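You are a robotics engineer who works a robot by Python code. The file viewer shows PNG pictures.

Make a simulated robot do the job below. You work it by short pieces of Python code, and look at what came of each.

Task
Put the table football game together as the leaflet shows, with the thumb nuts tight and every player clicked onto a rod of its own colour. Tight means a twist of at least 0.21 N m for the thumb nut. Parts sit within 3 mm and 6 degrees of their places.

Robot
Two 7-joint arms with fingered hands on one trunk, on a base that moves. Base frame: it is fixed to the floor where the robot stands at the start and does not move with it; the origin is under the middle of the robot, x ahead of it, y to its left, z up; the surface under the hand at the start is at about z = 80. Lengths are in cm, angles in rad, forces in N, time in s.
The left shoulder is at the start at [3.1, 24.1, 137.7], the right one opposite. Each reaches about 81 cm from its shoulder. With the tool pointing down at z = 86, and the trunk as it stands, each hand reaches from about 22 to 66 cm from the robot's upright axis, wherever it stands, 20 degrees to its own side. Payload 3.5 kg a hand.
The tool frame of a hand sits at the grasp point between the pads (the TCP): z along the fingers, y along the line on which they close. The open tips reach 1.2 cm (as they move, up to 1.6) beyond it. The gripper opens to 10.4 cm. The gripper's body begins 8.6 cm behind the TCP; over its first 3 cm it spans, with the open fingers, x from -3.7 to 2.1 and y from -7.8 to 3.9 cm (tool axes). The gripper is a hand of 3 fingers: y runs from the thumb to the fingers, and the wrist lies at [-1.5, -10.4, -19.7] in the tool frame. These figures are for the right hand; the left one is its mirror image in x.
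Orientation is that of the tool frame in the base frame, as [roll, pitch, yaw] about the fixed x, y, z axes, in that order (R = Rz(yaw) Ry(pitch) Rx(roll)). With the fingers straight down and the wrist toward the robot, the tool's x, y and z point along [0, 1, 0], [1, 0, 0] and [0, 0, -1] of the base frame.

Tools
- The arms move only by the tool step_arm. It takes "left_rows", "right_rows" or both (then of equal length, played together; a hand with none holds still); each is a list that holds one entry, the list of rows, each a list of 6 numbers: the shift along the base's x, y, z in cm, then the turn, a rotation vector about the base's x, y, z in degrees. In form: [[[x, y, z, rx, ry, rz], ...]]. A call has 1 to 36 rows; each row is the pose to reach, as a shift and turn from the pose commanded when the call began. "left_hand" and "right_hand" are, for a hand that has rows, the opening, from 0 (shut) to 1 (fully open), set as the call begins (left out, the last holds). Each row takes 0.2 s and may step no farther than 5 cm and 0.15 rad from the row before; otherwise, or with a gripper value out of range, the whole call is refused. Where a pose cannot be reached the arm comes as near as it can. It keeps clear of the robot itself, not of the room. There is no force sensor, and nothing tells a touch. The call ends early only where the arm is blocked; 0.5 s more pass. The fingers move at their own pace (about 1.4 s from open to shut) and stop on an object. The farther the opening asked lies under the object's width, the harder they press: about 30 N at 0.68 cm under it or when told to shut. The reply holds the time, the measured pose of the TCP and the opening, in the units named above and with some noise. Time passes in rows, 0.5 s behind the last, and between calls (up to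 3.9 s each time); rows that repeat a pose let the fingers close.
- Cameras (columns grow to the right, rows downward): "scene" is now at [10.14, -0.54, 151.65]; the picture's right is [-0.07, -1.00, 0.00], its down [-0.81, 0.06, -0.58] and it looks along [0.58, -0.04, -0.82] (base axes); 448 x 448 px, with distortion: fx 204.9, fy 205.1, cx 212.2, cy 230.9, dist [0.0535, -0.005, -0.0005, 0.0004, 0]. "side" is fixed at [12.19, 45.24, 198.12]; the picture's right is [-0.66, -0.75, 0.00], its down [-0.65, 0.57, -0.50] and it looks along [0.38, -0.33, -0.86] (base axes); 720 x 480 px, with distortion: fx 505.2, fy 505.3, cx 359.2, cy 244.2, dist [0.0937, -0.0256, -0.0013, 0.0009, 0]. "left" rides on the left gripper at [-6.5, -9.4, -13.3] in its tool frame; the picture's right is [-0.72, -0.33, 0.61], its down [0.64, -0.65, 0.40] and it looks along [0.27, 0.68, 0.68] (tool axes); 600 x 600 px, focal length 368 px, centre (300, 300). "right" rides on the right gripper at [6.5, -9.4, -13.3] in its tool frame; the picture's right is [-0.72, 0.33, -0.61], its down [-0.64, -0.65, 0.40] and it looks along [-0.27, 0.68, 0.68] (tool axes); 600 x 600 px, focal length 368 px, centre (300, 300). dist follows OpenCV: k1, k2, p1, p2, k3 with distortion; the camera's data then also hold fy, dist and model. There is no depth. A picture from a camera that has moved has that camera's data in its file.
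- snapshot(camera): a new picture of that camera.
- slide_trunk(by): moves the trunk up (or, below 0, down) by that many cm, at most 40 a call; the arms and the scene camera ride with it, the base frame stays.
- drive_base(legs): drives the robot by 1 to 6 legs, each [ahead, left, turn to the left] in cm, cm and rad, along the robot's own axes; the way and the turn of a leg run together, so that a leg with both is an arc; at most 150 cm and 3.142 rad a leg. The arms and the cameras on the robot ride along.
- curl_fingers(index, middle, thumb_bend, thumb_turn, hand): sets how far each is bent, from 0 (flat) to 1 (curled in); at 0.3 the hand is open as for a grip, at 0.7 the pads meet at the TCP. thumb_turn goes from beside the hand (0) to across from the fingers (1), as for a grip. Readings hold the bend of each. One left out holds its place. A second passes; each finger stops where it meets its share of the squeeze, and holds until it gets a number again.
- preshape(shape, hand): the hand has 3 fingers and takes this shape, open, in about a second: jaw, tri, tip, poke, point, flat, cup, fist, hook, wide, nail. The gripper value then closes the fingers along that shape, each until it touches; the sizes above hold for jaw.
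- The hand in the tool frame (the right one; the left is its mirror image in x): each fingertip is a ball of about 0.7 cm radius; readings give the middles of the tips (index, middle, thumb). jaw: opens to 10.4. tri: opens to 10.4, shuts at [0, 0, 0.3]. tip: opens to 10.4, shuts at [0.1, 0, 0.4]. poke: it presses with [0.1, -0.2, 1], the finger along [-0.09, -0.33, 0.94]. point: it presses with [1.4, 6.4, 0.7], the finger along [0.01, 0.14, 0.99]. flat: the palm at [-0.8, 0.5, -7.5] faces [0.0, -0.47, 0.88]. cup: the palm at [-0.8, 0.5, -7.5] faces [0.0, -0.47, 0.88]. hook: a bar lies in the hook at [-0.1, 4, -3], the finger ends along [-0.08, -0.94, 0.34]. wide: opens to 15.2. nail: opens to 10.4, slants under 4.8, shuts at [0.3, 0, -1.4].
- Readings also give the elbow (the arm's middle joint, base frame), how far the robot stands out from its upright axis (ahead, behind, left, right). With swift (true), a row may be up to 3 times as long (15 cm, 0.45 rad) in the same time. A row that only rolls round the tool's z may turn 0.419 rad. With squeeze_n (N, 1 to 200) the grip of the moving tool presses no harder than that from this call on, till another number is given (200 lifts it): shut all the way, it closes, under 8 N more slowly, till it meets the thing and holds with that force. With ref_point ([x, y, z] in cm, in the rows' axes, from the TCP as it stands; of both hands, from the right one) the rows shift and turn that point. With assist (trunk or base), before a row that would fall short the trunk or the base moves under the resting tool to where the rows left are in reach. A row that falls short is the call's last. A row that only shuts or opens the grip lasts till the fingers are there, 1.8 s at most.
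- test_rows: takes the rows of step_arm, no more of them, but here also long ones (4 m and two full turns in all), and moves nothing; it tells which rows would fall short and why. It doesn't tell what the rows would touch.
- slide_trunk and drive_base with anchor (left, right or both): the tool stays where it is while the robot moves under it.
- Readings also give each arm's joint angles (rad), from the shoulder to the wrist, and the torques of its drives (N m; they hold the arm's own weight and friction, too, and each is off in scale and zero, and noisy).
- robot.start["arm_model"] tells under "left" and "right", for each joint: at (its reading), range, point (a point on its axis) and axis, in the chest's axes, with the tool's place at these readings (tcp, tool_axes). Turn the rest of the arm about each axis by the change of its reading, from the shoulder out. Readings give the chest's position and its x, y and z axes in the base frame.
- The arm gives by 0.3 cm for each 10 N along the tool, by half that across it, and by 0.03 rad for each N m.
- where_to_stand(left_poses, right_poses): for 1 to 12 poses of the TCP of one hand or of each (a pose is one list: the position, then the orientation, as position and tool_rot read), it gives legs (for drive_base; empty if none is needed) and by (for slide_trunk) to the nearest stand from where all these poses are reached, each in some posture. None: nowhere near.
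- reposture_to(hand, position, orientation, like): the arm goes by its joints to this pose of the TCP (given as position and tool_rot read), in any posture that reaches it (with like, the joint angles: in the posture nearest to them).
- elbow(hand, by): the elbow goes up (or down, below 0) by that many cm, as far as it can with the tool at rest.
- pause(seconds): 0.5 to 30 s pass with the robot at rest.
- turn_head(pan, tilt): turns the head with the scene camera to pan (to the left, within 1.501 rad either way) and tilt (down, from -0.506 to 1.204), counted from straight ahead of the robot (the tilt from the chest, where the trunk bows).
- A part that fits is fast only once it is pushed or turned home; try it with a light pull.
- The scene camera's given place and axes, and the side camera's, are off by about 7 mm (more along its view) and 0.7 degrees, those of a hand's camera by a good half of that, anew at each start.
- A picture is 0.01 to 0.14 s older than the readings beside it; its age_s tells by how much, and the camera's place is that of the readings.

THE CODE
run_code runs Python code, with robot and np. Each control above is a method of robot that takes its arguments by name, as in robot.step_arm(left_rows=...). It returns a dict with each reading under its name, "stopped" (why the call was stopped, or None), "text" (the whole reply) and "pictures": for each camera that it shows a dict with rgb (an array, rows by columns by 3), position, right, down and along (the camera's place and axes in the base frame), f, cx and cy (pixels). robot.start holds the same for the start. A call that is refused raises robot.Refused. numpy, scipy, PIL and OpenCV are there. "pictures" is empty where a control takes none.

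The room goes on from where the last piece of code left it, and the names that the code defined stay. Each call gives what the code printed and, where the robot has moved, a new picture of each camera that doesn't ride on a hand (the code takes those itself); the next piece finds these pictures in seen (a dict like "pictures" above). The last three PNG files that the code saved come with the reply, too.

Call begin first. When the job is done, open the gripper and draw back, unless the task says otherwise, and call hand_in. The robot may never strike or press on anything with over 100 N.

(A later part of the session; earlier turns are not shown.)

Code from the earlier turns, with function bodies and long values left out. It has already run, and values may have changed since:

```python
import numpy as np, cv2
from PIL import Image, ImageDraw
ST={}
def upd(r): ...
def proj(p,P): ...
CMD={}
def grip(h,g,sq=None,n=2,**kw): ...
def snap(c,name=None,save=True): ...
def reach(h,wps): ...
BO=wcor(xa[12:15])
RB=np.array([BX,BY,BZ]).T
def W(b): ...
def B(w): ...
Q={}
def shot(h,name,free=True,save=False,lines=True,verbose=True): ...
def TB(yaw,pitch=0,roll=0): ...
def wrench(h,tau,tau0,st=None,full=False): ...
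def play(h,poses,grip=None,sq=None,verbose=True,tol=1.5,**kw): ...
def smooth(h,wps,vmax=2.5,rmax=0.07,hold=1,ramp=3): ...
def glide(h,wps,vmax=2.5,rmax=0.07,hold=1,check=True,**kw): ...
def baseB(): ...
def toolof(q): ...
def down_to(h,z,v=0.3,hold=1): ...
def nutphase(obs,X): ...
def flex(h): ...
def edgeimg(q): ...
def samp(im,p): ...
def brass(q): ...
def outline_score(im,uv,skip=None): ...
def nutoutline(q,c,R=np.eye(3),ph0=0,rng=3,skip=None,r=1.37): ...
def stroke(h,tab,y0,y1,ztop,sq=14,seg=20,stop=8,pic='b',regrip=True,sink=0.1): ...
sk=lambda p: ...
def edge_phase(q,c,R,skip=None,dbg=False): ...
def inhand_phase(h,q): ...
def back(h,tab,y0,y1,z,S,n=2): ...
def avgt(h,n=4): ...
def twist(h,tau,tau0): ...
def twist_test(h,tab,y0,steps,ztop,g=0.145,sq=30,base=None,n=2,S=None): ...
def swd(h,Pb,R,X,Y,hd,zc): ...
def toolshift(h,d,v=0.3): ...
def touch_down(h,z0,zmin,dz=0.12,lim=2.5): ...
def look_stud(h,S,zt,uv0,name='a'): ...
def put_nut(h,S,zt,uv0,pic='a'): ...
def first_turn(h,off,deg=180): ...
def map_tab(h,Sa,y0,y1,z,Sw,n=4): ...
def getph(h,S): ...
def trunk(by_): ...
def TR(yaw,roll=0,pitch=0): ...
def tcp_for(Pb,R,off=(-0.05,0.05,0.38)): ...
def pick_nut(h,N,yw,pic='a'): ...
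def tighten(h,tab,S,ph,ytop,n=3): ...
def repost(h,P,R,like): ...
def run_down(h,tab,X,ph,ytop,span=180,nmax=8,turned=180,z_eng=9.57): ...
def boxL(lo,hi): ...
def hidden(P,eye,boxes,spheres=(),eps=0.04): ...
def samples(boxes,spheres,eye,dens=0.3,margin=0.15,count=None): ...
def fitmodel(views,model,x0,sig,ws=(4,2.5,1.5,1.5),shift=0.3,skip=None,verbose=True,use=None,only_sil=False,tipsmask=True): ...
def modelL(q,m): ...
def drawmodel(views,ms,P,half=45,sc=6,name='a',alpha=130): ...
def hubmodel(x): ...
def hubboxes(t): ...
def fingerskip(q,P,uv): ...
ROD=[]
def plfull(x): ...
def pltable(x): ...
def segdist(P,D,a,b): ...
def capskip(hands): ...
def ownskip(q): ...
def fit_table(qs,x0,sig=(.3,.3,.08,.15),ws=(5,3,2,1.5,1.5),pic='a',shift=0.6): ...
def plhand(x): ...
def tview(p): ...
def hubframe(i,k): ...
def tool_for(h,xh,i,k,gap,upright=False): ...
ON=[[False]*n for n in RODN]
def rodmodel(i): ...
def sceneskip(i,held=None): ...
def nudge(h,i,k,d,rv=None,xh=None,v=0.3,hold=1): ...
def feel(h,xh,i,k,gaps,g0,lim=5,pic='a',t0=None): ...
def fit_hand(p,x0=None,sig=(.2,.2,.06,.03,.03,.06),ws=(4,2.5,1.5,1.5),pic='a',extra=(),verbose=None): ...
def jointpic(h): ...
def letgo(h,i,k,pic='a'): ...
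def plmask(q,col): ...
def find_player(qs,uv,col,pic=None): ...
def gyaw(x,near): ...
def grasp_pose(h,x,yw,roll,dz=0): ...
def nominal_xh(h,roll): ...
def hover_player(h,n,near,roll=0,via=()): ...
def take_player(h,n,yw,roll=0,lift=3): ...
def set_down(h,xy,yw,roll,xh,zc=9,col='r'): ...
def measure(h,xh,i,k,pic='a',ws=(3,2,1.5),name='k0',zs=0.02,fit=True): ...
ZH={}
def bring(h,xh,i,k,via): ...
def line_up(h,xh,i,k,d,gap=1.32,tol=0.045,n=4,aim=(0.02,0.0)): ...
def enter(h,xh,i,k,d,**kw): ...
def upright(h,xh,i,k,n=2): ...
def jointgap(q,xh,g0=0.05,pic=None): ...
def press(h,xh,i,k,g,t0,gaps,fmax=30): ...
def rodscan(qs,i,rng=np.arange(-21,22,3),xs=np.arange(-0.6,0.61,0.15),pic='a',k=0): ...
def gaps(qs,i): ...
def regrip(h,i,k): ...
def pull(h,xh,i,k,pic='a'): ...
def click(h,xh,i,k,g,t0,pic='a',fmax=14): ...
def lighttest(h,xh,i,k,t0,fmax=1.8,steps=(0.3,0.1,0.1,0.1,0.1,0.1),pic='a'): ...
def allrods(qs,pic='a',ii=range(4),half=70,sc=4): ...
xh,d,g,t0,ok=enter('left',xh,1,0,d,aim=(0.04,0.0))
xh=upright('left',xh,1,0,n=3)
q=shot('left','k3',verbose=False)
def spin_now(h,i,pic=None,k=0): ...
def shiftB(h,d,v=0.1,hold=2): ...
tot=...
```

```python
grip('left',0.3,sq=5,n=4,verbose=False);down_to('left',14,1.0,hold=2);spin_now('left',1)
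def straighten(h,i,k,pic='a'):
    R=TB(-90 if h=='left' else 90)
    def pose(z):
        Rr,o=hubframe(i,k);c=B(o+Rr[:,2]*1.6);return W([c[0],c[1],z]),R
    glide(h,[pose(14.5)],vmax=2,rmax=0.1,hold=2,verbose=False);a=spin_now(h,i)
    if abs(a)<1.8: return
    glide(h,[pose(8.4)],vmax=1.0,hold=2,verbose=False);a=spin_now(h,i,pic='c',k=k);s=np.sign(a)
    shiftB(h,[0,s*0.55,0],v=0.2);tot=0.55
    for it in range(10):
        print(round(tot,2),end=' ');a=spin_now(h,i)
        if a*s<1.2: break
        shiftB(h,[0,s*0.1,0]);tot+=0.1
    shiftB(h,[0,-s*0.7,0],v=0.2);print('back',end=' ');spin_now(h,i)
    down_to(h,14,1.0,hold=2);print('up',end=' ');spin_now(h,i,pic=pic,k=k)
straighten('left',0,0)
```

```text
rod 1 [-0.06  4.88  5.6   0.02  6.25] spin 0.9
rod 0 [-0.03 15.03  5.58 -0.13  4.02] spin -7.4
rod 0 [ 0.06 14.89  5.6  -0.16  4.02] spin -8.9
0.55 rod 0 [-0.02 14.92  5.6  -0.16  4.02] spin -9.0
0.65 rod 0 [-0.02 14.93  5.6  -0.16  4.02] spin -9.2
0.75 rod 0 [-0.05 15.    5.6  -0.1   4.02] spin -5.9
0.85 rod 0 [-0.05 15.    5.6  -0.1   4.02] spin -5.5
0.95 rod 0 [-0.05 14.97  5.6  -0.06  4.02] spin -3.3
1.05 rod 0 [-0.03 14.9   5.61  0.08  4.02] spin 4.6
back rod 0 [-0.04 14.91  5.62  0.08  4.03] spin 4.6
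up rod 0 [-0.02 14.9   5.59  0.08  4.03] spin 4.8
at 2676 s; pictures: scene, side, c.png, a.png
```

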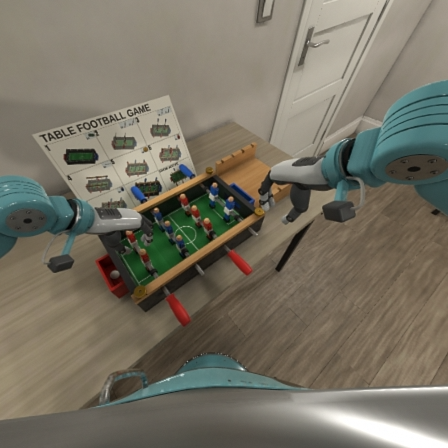

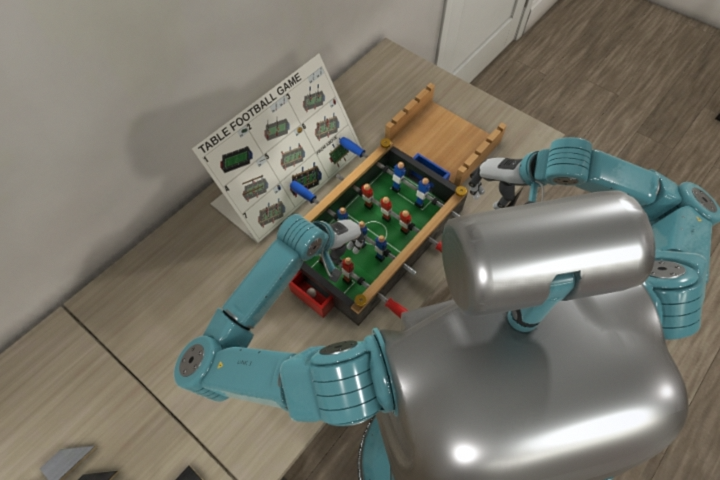

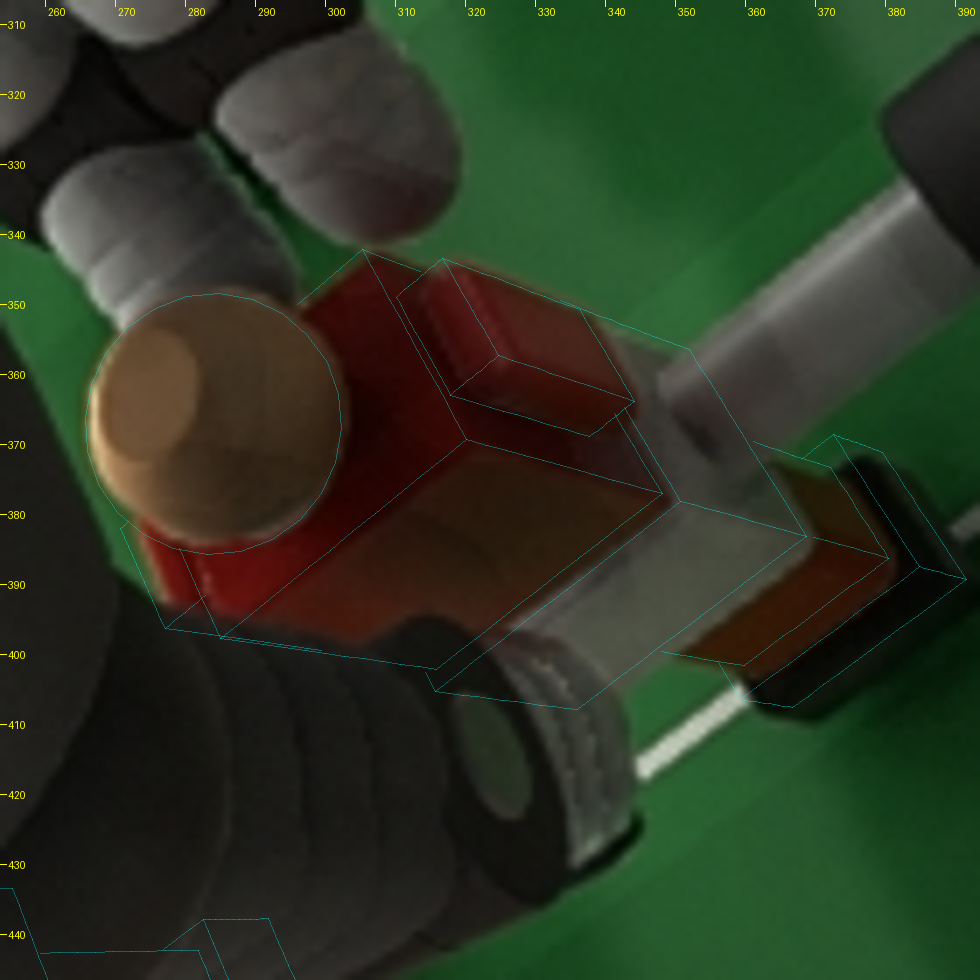

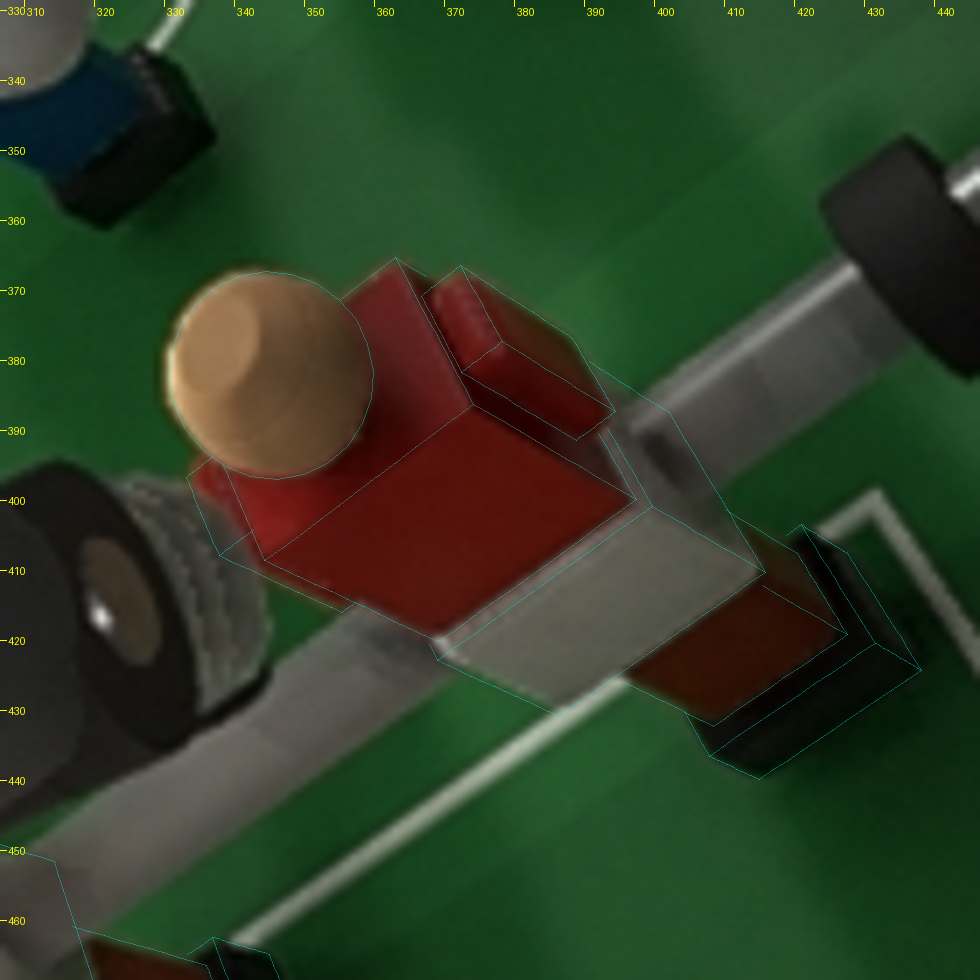

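```python
def straighten(h,i,k,pic='a',z=9.15,step=0.06,stop=2.6):
    R=TB(-90 if h=='left' else 90)
    def pose(z_):
        Rr,o=hubframe(i,k);c=B(o+Rr[:,2]*2.2);return W([c[0],c[1],z_]),R
    glide(h,[pose(14.5)],vmax=2,rmax=0.1,hold=2,verbose=False);a=spin_now(h,i)
    if abs(a)<1.8: return
    s=np.sign(a);glide(h,[pose(z)],vmax=1.0,hold=2,verbose=False)
    shiftB(h,[0,s*0.5,0],v=0.15);tot=0.5
    for it in range(14):
        print(round(tot,2),end=' ');a=spin_now(h,i)
        if a*s<stop: break
        shiftB(h,[0,s*step,0],v=0.03,hold=3);tot+=step
    shiftB(h,[0,-s*0.7,0],v=0.2);print('back',end=' ');spin_now(h,i)
    down_to(h,14,1.0,hold=2);print('up',end=' ');spin_now(h,i,pic=pic,k=k)
straighten('left',0,0)
```

```text
rod 0 [-0.03 14.91  5.59  0.08  4.03] spin 4.8
0.5 rod 0 [-0.02 14.89  5.61  0.08  4.04] spin 4.6
0.56 rod 0 [-0.01 14.89  5.6   0.08  4.04] spin 4.6
0.62 rod 0 [-0.01 14.88  5.61  0.08  4.04] spin 4.7
0.68 rod 0 [-0.02 14.87  5.6   0.08  4.04] spin 4.7
0.74 rod 0 [-0.01 14.88  5.6   0.08  4.04] spin 4.7
0.8 rod 0 [-0.01 14.89  5.6   0.07  4.05] spin 3.8
0.86 rod 0 [-0.01 14.89  5.6   0.07  4.05] spin 3.8
0.92 rod 0 [-0.01 14.91  5.6   0.05  4.05] spin 2.9
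0.98 rod 0 [-0.   14.91  5.6   0.03  4.05] spin 1.6
back rod 0 [-0.01 14.89  5.6   0.09  4.05] spin 4.9
up rod 0 [-0.02 14.9   5.59  0.09  4.04] spin 4.9
at 2698 s; pictures: scene, side, a.png
```

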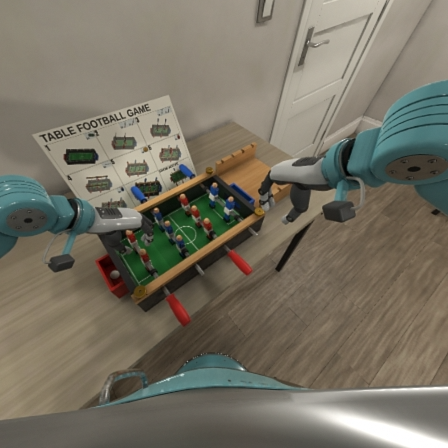

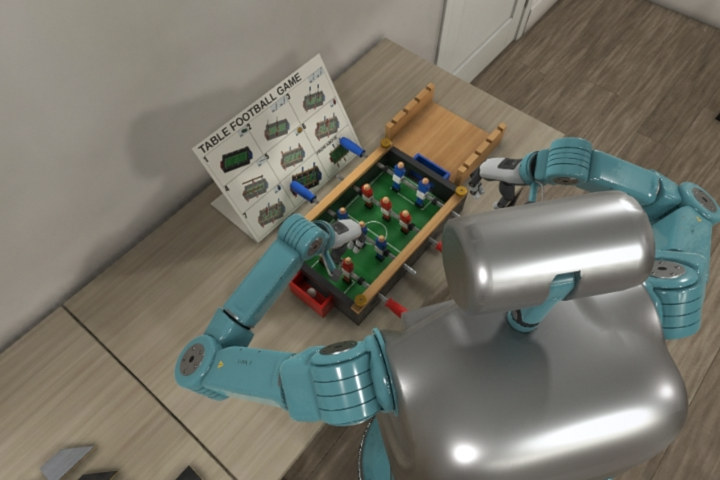

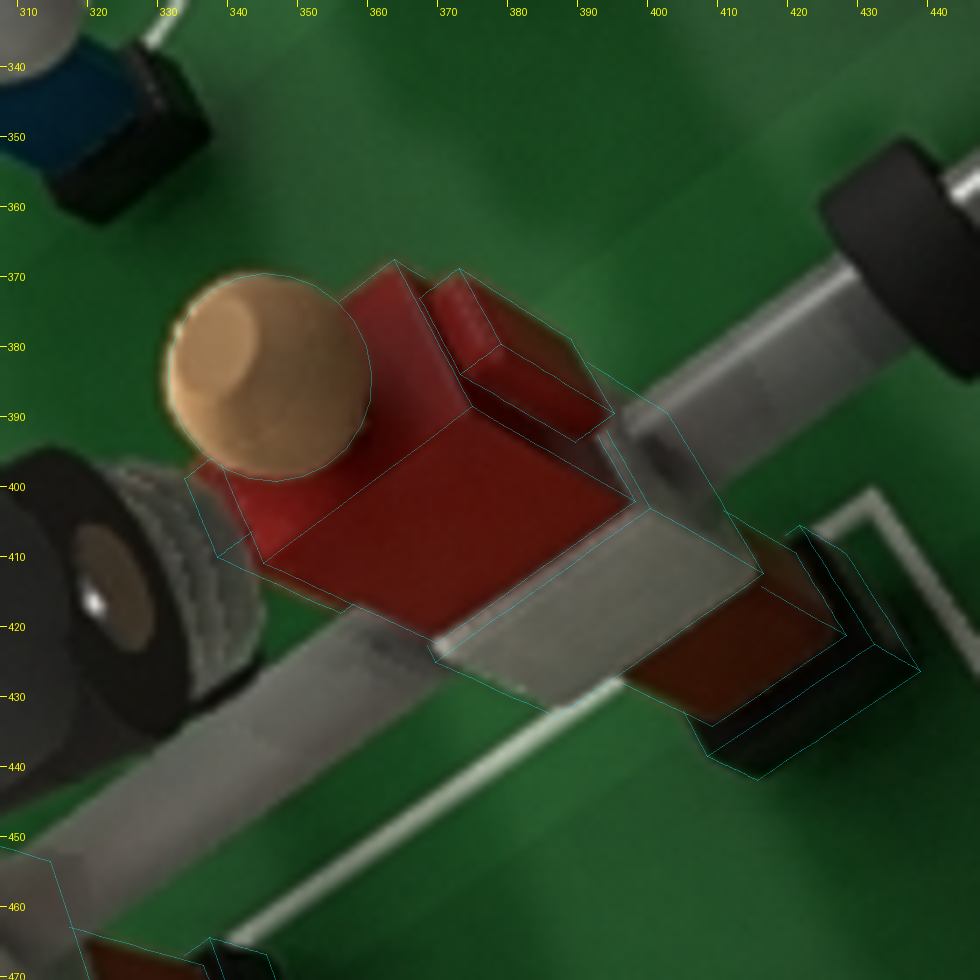

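```python
def around(h,i,k,z=9.15):
    R=TB(-90 if h=='left' else 90)
    def pose(z_):
        Rr,o=hubframe(i,k);c=B(o+Rr[:,2]*2.2);return W([c[0],c[1],z_]),R
    glide(h,[pose(14.5)],vmax=2,rmax=0.1,hold=2,verbose=False);spin_now(h,i)
    glide(h,[pose(z)],vmax=1.0,hold=2,verbose=False)
import io,contextlib
def spin_q(h,i,wide=13):
    q=shot(h,'k3',verbose=False);a=np.degrees(ROD[i][3])
    with contextlib.redirect_stdout(io.StringIO()): rodscan([q],i,rng=a+np.arange(-wide,wide+.1,1.5),xs=np.arange(-0.15,0.16,0.075),pic=None)
    return np.degrees(ROD[i][3])
def push_to(h,i,k,target,s,n=30):
    """s=+1 pushes the top toward +Y (the turn falls)"""
    log=[]
    for it in range(n):
        a=spin_q(h,i);Rr,o=hubframe(i,k);cy=B(o+Rr[:,2]*2.3)[1];hy=B(toolof(Q['k3'])[0])[1];log.append((round(float(a),1),round(float(ROD[i][1]),2),round(float(hy-cy),2)))
        if (a-target)*s<0: break
        free=0.72-(hy-cy)*s;st=max(0.06,min(0.4,free+0.5*np.radians(abs(a-target))*3.3))
        if free<-0.3: print('pressing');break
        shiftB(h,[0,s*st,0],v=0.03 if st<0.1 else 0.08,hold=3)
    print(log);return a
around('left',0,0)
push_to('left',0,0,-9.5,+1)
push_to('left',0,0,0.3,-1)
shiftB('left',[0,0.6,0],v=0.2);spin_now('left',0)
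```

```text
rod 0 [-0.03 14.9   5.59  0.09  4.03] spin 5.1
[(4.9, 14.89, 0.03), (4.8, 14.89, 0.42), (3.3, 14.89, 0.73), (-8.9, 14.91, 0.42), (-7.4, 15.01, 0.64), (-8.0, 15.01, 0.75), (-10.3, 14.88, 0.8)]
[(-10.3, 14.88, 0.8), (-7.3, 14.98, 0.48), (-7.4, 14.99, 0.19), (-8.9, 14.89, -0.29), (-9.0, 14.9, -0.65), (-3.3, 14.95, -0.73), (2.8, 14.9, -0.54)]
rod 0 [-0.01 14.9   5.61  0.05  4.04] spin 2.7
at 2727 s; pictures: scene, side
```

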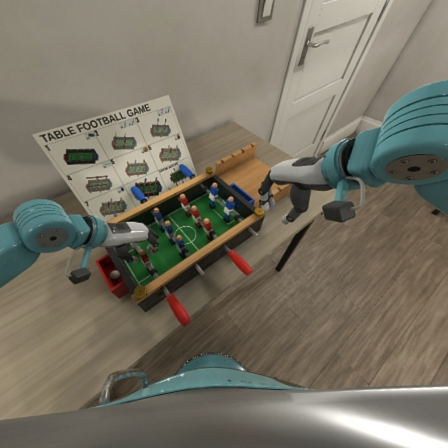

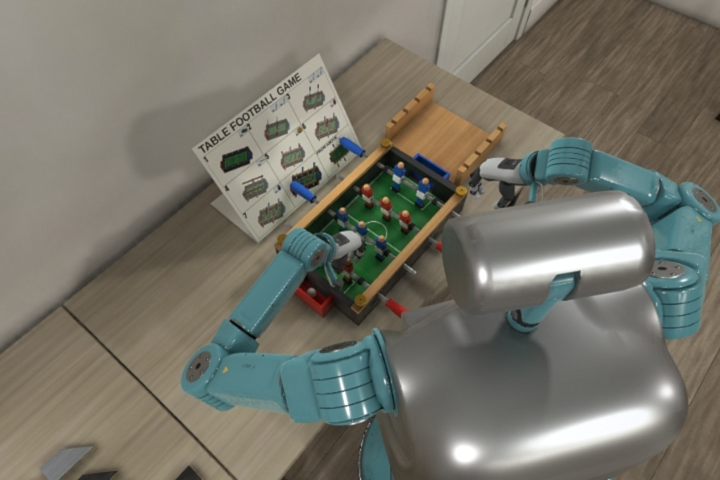

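```python
down_to('left',14.5,1.0,hold=2);spin_now('left',0);down_to('left',16,1.5)
glide('left',[(W([-3,2,16]),TB(-90))],vmax=2.5,hold=2)
q=shot('left','k3',verbose=False);allrods([q],ii=[1,2,3],half=110,sc=2.5 if 0 else 3)
print(swd('left',[-4,-15,9],TB(-90),*baseB(),126),reach('left',[(W([-4,-15,14.5]),TB(-90)),(W([-4,-16.5,9.1]),TB(-90))]),B(ST['right_position']),B(ST['right_elbow']))
```

```text
rod 0 [-0.02 14.91  5.59  0.05  4.03] spin 2.8
left B [-2.93  1.95 16.07] err [ 0.07 -0.05  0.07] [-0.2  0.1 -0. ] w 2.89 q [ 0.92  0.46 -0.85  1.79  0.96 -1.32 -0.01] t 2732.3
rod 1 [-0.07  4.89  5.6   0.02  6.25] spin 1.3
rod 2 [-0.05 -5.07  5.61 -0.1   6.21] spin -5.7
rod 3 [ -0.05 -15.05   5.64   0.13   4.  ] spin 7.4
55.2 True [-22.614 -10.494  25.074] [-53.292 -25.713  31.694]
at 2732 s; pictures: scene, side, a.png
```

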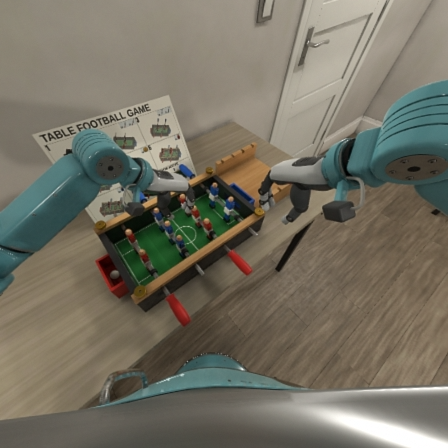

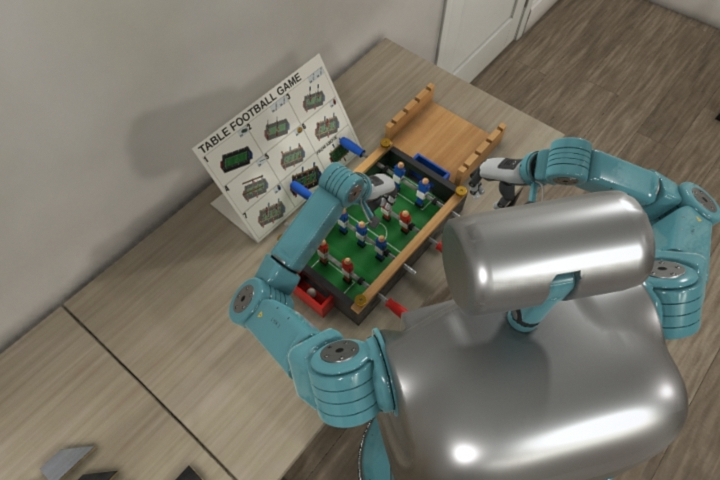

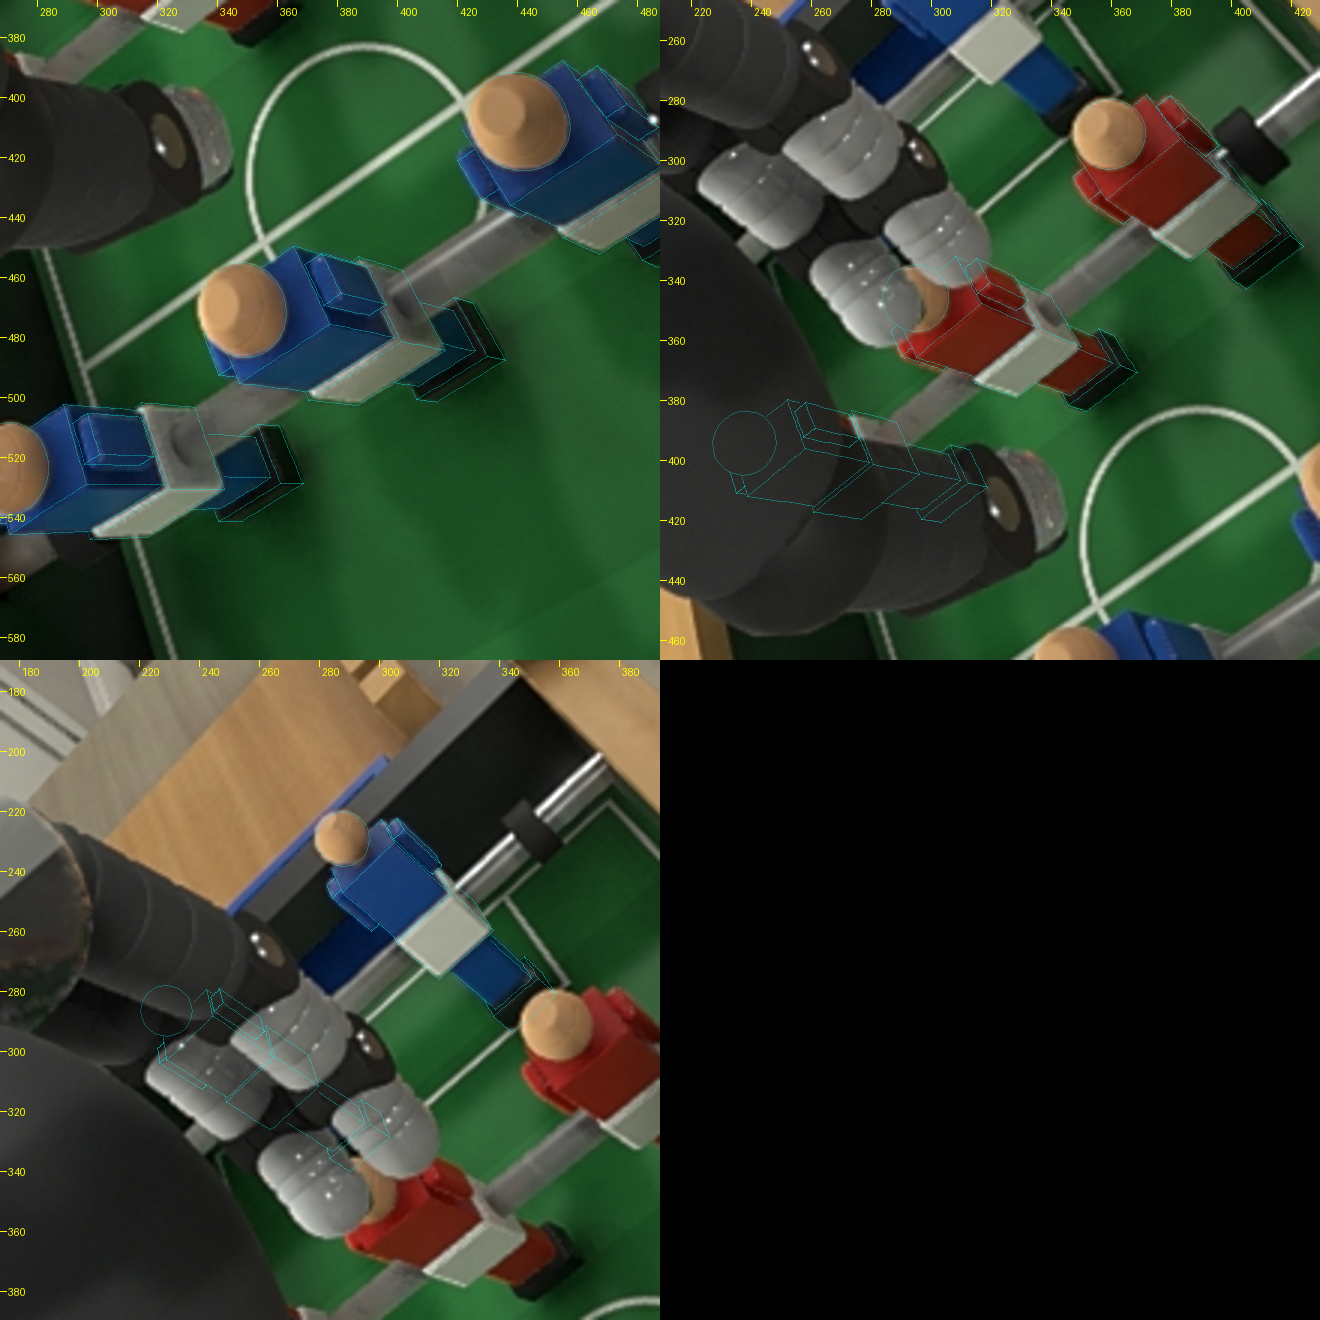

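```python
around('left',2,0)
push_to('left',2,0,-0.3,-1)
shiftB('left',[0,0.55,0],v=0.15);spin_now('left',2,pic='a')
upd(robot.pause(seconds=2));spin_now('left',2)
```

```text
rod 2 [-0.05 -5.04  5.61 -0.1   6.22] spin -5.9
[(-6.2, -5.03, -0.01), (-6.1, -5.04, -0.57), (-5.0, -5.04, -0.82), (-4.0, -5.05, -0.81), (-4.0, -5.06, -0.8), (-2.2, -5.08, -0.83), (-2.1, -5.08, -0.81), (-0.4, -5.06, -0.82), (1.5, -5.1, -0.77)]
rod 2 [-0.03 -5.11  5.6   0.02  6.23] spin 1.3
rod 2 [-0.03 -5.09  5.6   0.03  6.23] spin 1.6
at 2754 s; pictures: scene, side, a.png
```

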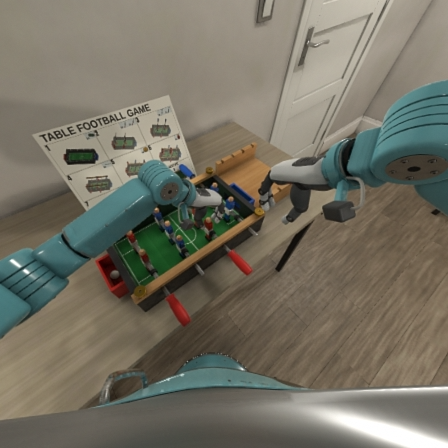

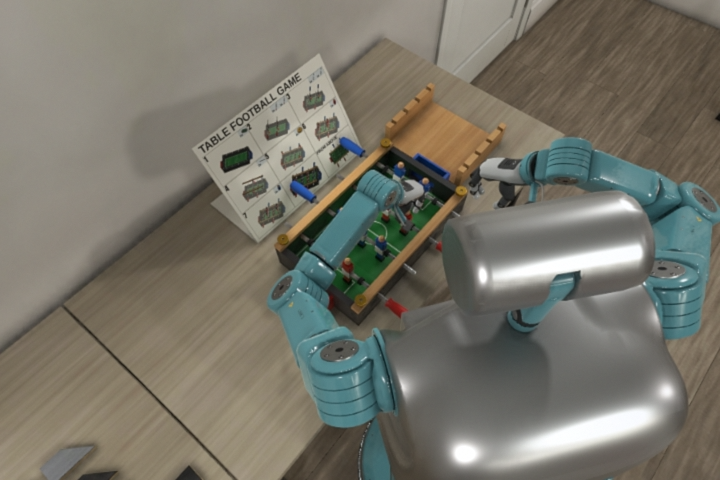

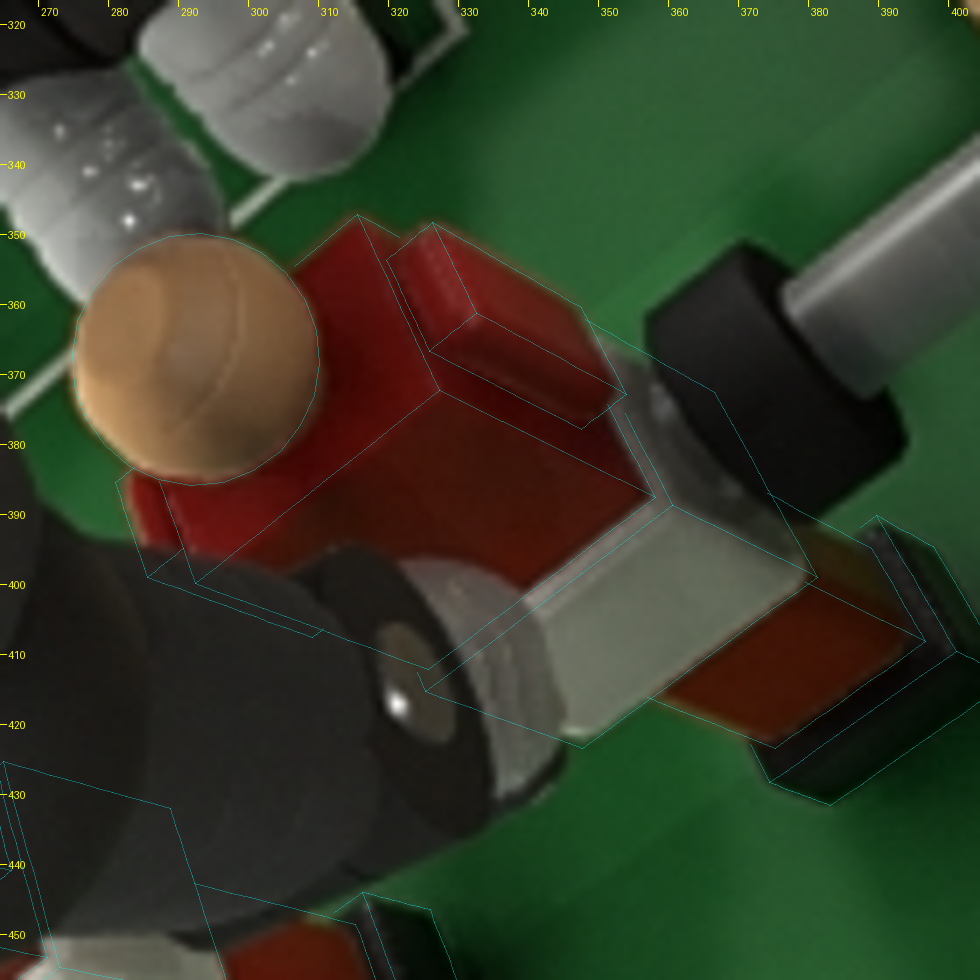

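```python
down_to('left',14.5,1.0,hold=2);spin_now('left',2)
around('left',3,0)
push_to('left',3,0,0.5,+1)
shiftB('left',[0,-0.5,0],v=0.15);spin_now('left',3,pic='a')
upd(robot.pause(seconds=2));spin_now('left',3)
```

```text
rod 2 [-0.04 -5.09  5.6   0.03  6.23] spin 1.6
rod 3 [ -0.06 -15.05   5.62   0.13   4.01] spin 7.3
[(10.3, -14.88, -0.02), (10.4, -14.87, 0.42), (10.7, -14.85, 0.7), (3.8, -14.96, 0.76), (0.1, -14.91, 0.63)]
rod 3 [ -0.02 -14.98   5.62  -0.02   4.03] spin -0.9
rod 3 [ -0.02 -14.99   5.62  -0.02   4.03] spin -1.0
at 2772 s; pictures: scene, side, a.png
```

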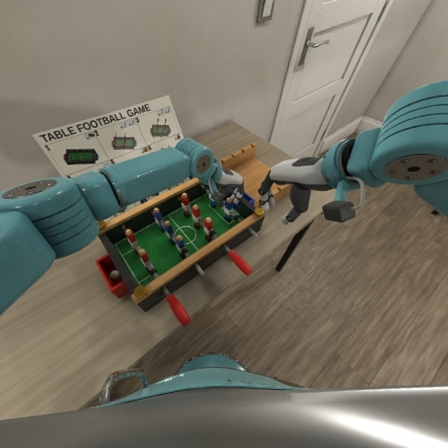

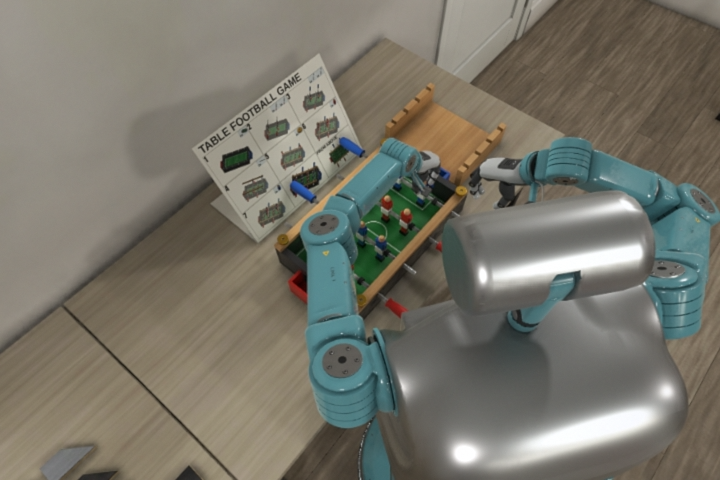

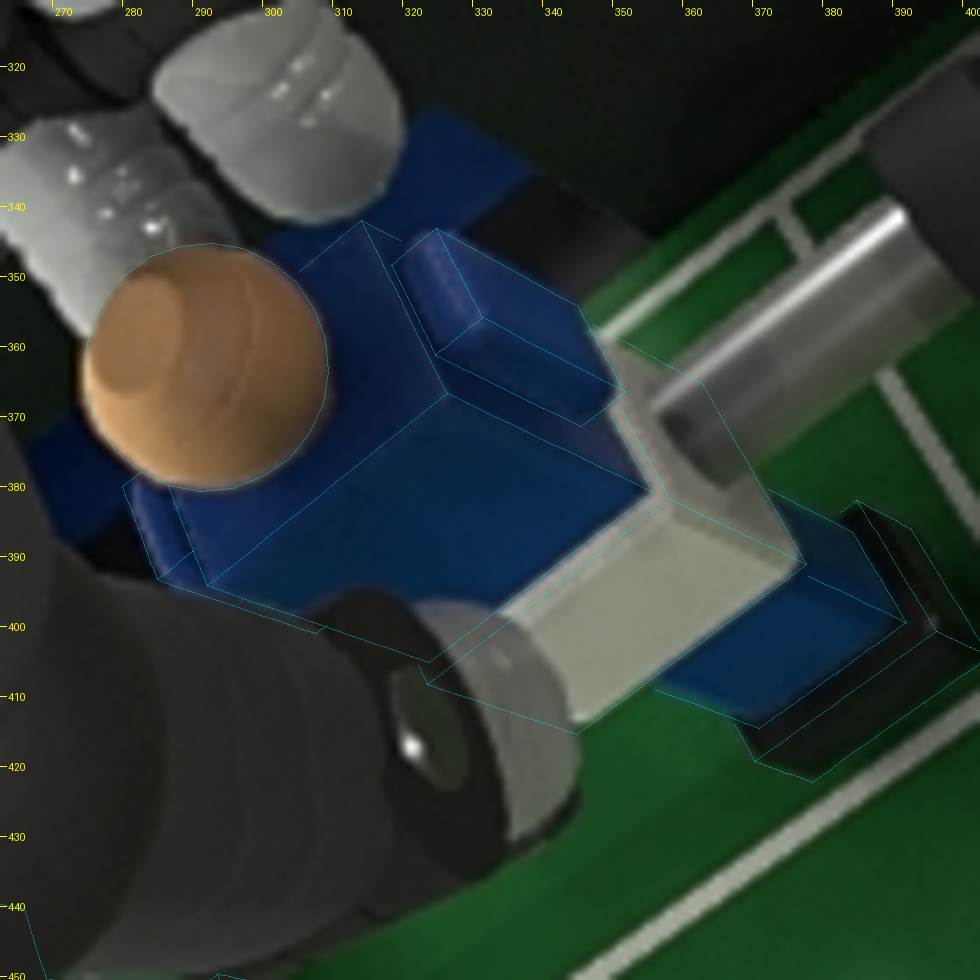

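```python
down_to('left',16,1.0,hold=2);spin_now('left',3)
glide('left',[(W([-2,5,18]),TB(-88)),(W([4,24,16]),TB(-75))],vmax=2.5,rmax=0.1,hold=2)
q1=shot('left','f1',verbose=False);Image.fromarray(q1['rgb']).resize((1000,1000),Image.BICUBIC).save('a.png')
glide('left',[(W([7,17,17]),TB(-70))],vmax=2.5,rmax=0.1,hold=2)
q2=shot('left','f2',verbose=False)
allrods([q1,q2],pic=None)
for i in range(4): v=gaps([q1,q2],i)
glide('left',[(W([4,2,24]),TR(-35,0,15))],vmax=2.5,rmax=0.1,hold=2)
q3=shot('left','f3',verbose=False);Image.fromarray(q3['rgb']).resize((1000,1000),Image.BICUBIC).save('b.png')
```

```text
rod 3 [ -0.05 -14.86   5.59   0.03   4.01] spin 1.5
left B [ 3.91 23.86 16.06] err [-0.09 -0.14  0.06] [ 0.  -0.   0.1] w 2.9 q [ 1.25  1.36 -1.41  2.13  1.3  -0.77  0.11] t 2779.7
left B [ 7.13 16.98 17.1 ] err [ 0.13 -0.02  0.1 ] [-0.1  0.1 -0.2] w 2.9 q [ 1.32  1.11 -1.41  1.95  1.22 -0.87  0.28] t 2781.4
rod 0 [-0.07 14.89  5.61  0.06  4.02] spin 3.4
rod 1 [-0.07  4.87  5.61  0.02  6.23] spin 1.1
rod 2 [-0.03 -5.1   5.64  0.02  6.21] spin 1.1
rod 3 [ -0.06 -14.93   5.63   0.     4.  ] spin 0.3
rod 0 [-0.08 14.91  5.61  0.05  4.01] spin 3.1 gaps {0: np.float64(0.06), 1: np.float64(0.07)} sd [0.02 0.02]
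rod 1 [-0.07  4.89  5.63  0.01  6.21] spin 0.9 gaps {0: np.float64(0.03), 1: np.float64(0.04), 2: np.float64(0.03)} sd [0.02 0.02 0.02]
rod 2 [-0.04 -5.07  5.67  0.01  6.19] spin 0.6 gaps {0: np.float64(0.04), 1: np.float64(0.02), 2: np.float64(0.02)} sd [0.02 0.02 0.02]
rod 3 [ -0.07 -14.9    5.68   0.02   4.  ] spin 1.4 gaps {0: np.float64(-0.1), 1: np.float64(-0.11)} sd [0.02 0.02]
left B [ 3.89  1.99 24.2 ] err [-0.11 -0.01  0.2 ] [0.1 0.1 0.1] w 2.9 q [ 1.37  0.56 -1.35  1.98  0.49 -1.51  1.32] t 2783.8
at 2784 s; pictures: scene, side, a.png, b.png
```

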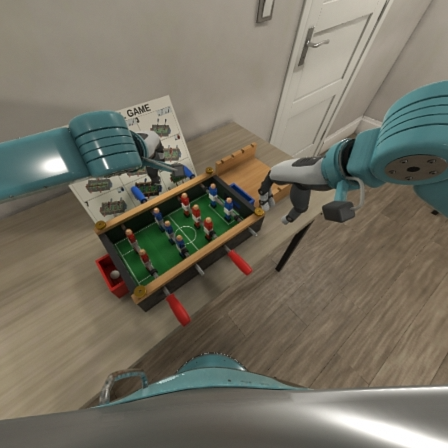

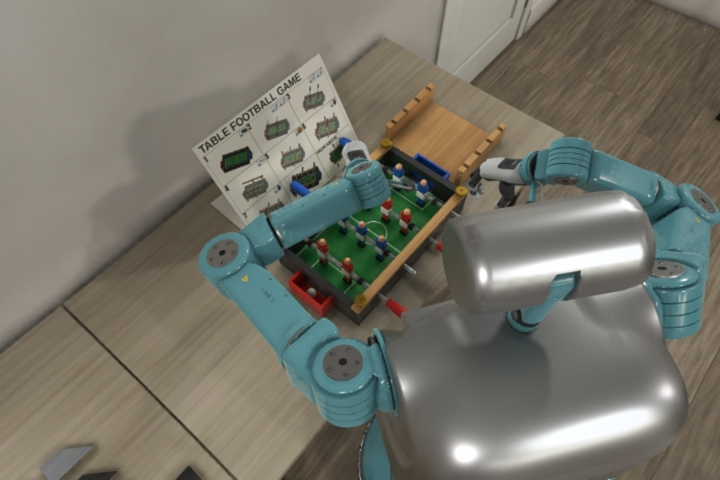

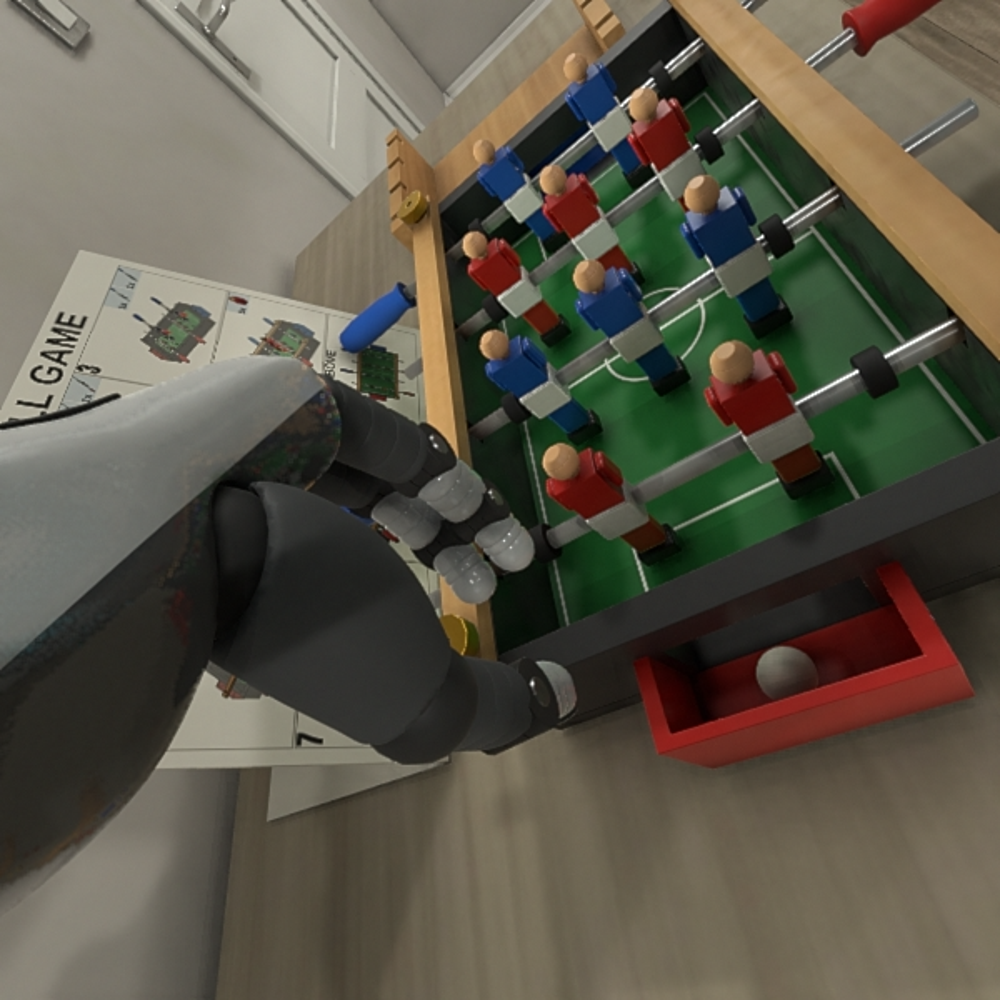

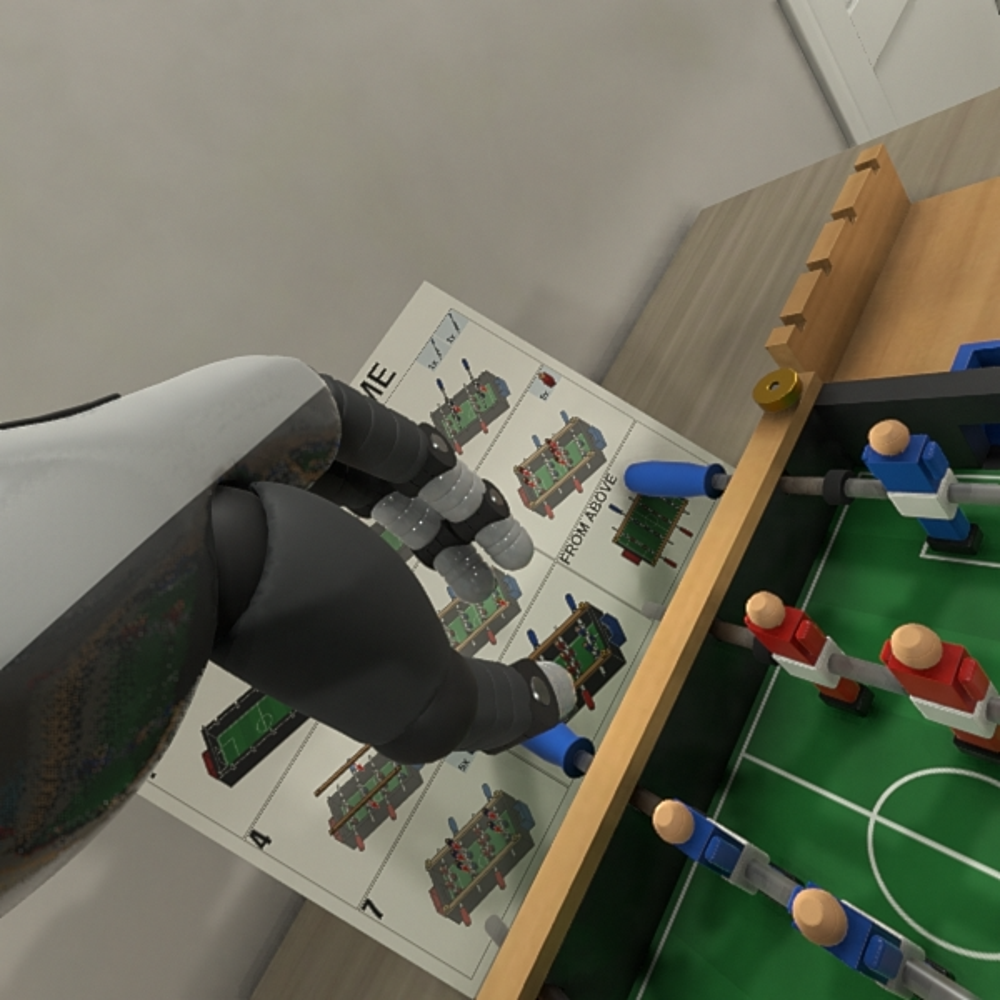

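```python
glide('left',[(W([8,10,21]),TR(-50,0,10))],vmax=2.5,rmax=0.1,hold=2)
q4=shot('left','f4',verbose=False)
def rect(q,name,Y0,Y1,z0,z1,px=28):
    # the leaflet's plane, roughly: X from 22 at the table to 35 at z=25
    ys=np.arange(Y0,Y1,-1/px);L=np.hypot(13,26.8);ss=np.arange(z1,z0,-1/px)
    YY,SS=np.meshgrid(ys,ss);P=np.stack([22+13*SS/L,YY,-1.8+26.8*SS/L],-1).reshape(-1,3);uv=proj(q,BO+P@RB.T).reshape(*YY.shape,2).astype('f4')
    Image.fromarray(cv2.remap(q['rgb'],uv[...,0],uv[...,1],cv2.INTER_CUBIC)).save(name+'.png')
rect(q4,'a',22,-22,-1,20,30);rect(q3,'b',22,-22,-1,20,30)
```

```text
left B [ 7.9   9.9  21.16] err [-0.1  -0.1   0.16] [ 0.   0.  -0.1] w 2.9 q [ 1.35  0.93 -1.36  2.02  0.74 -1.07  0.96] t 2785.4
at 2785 s; pictures: scene, side, a.png, b.png
```

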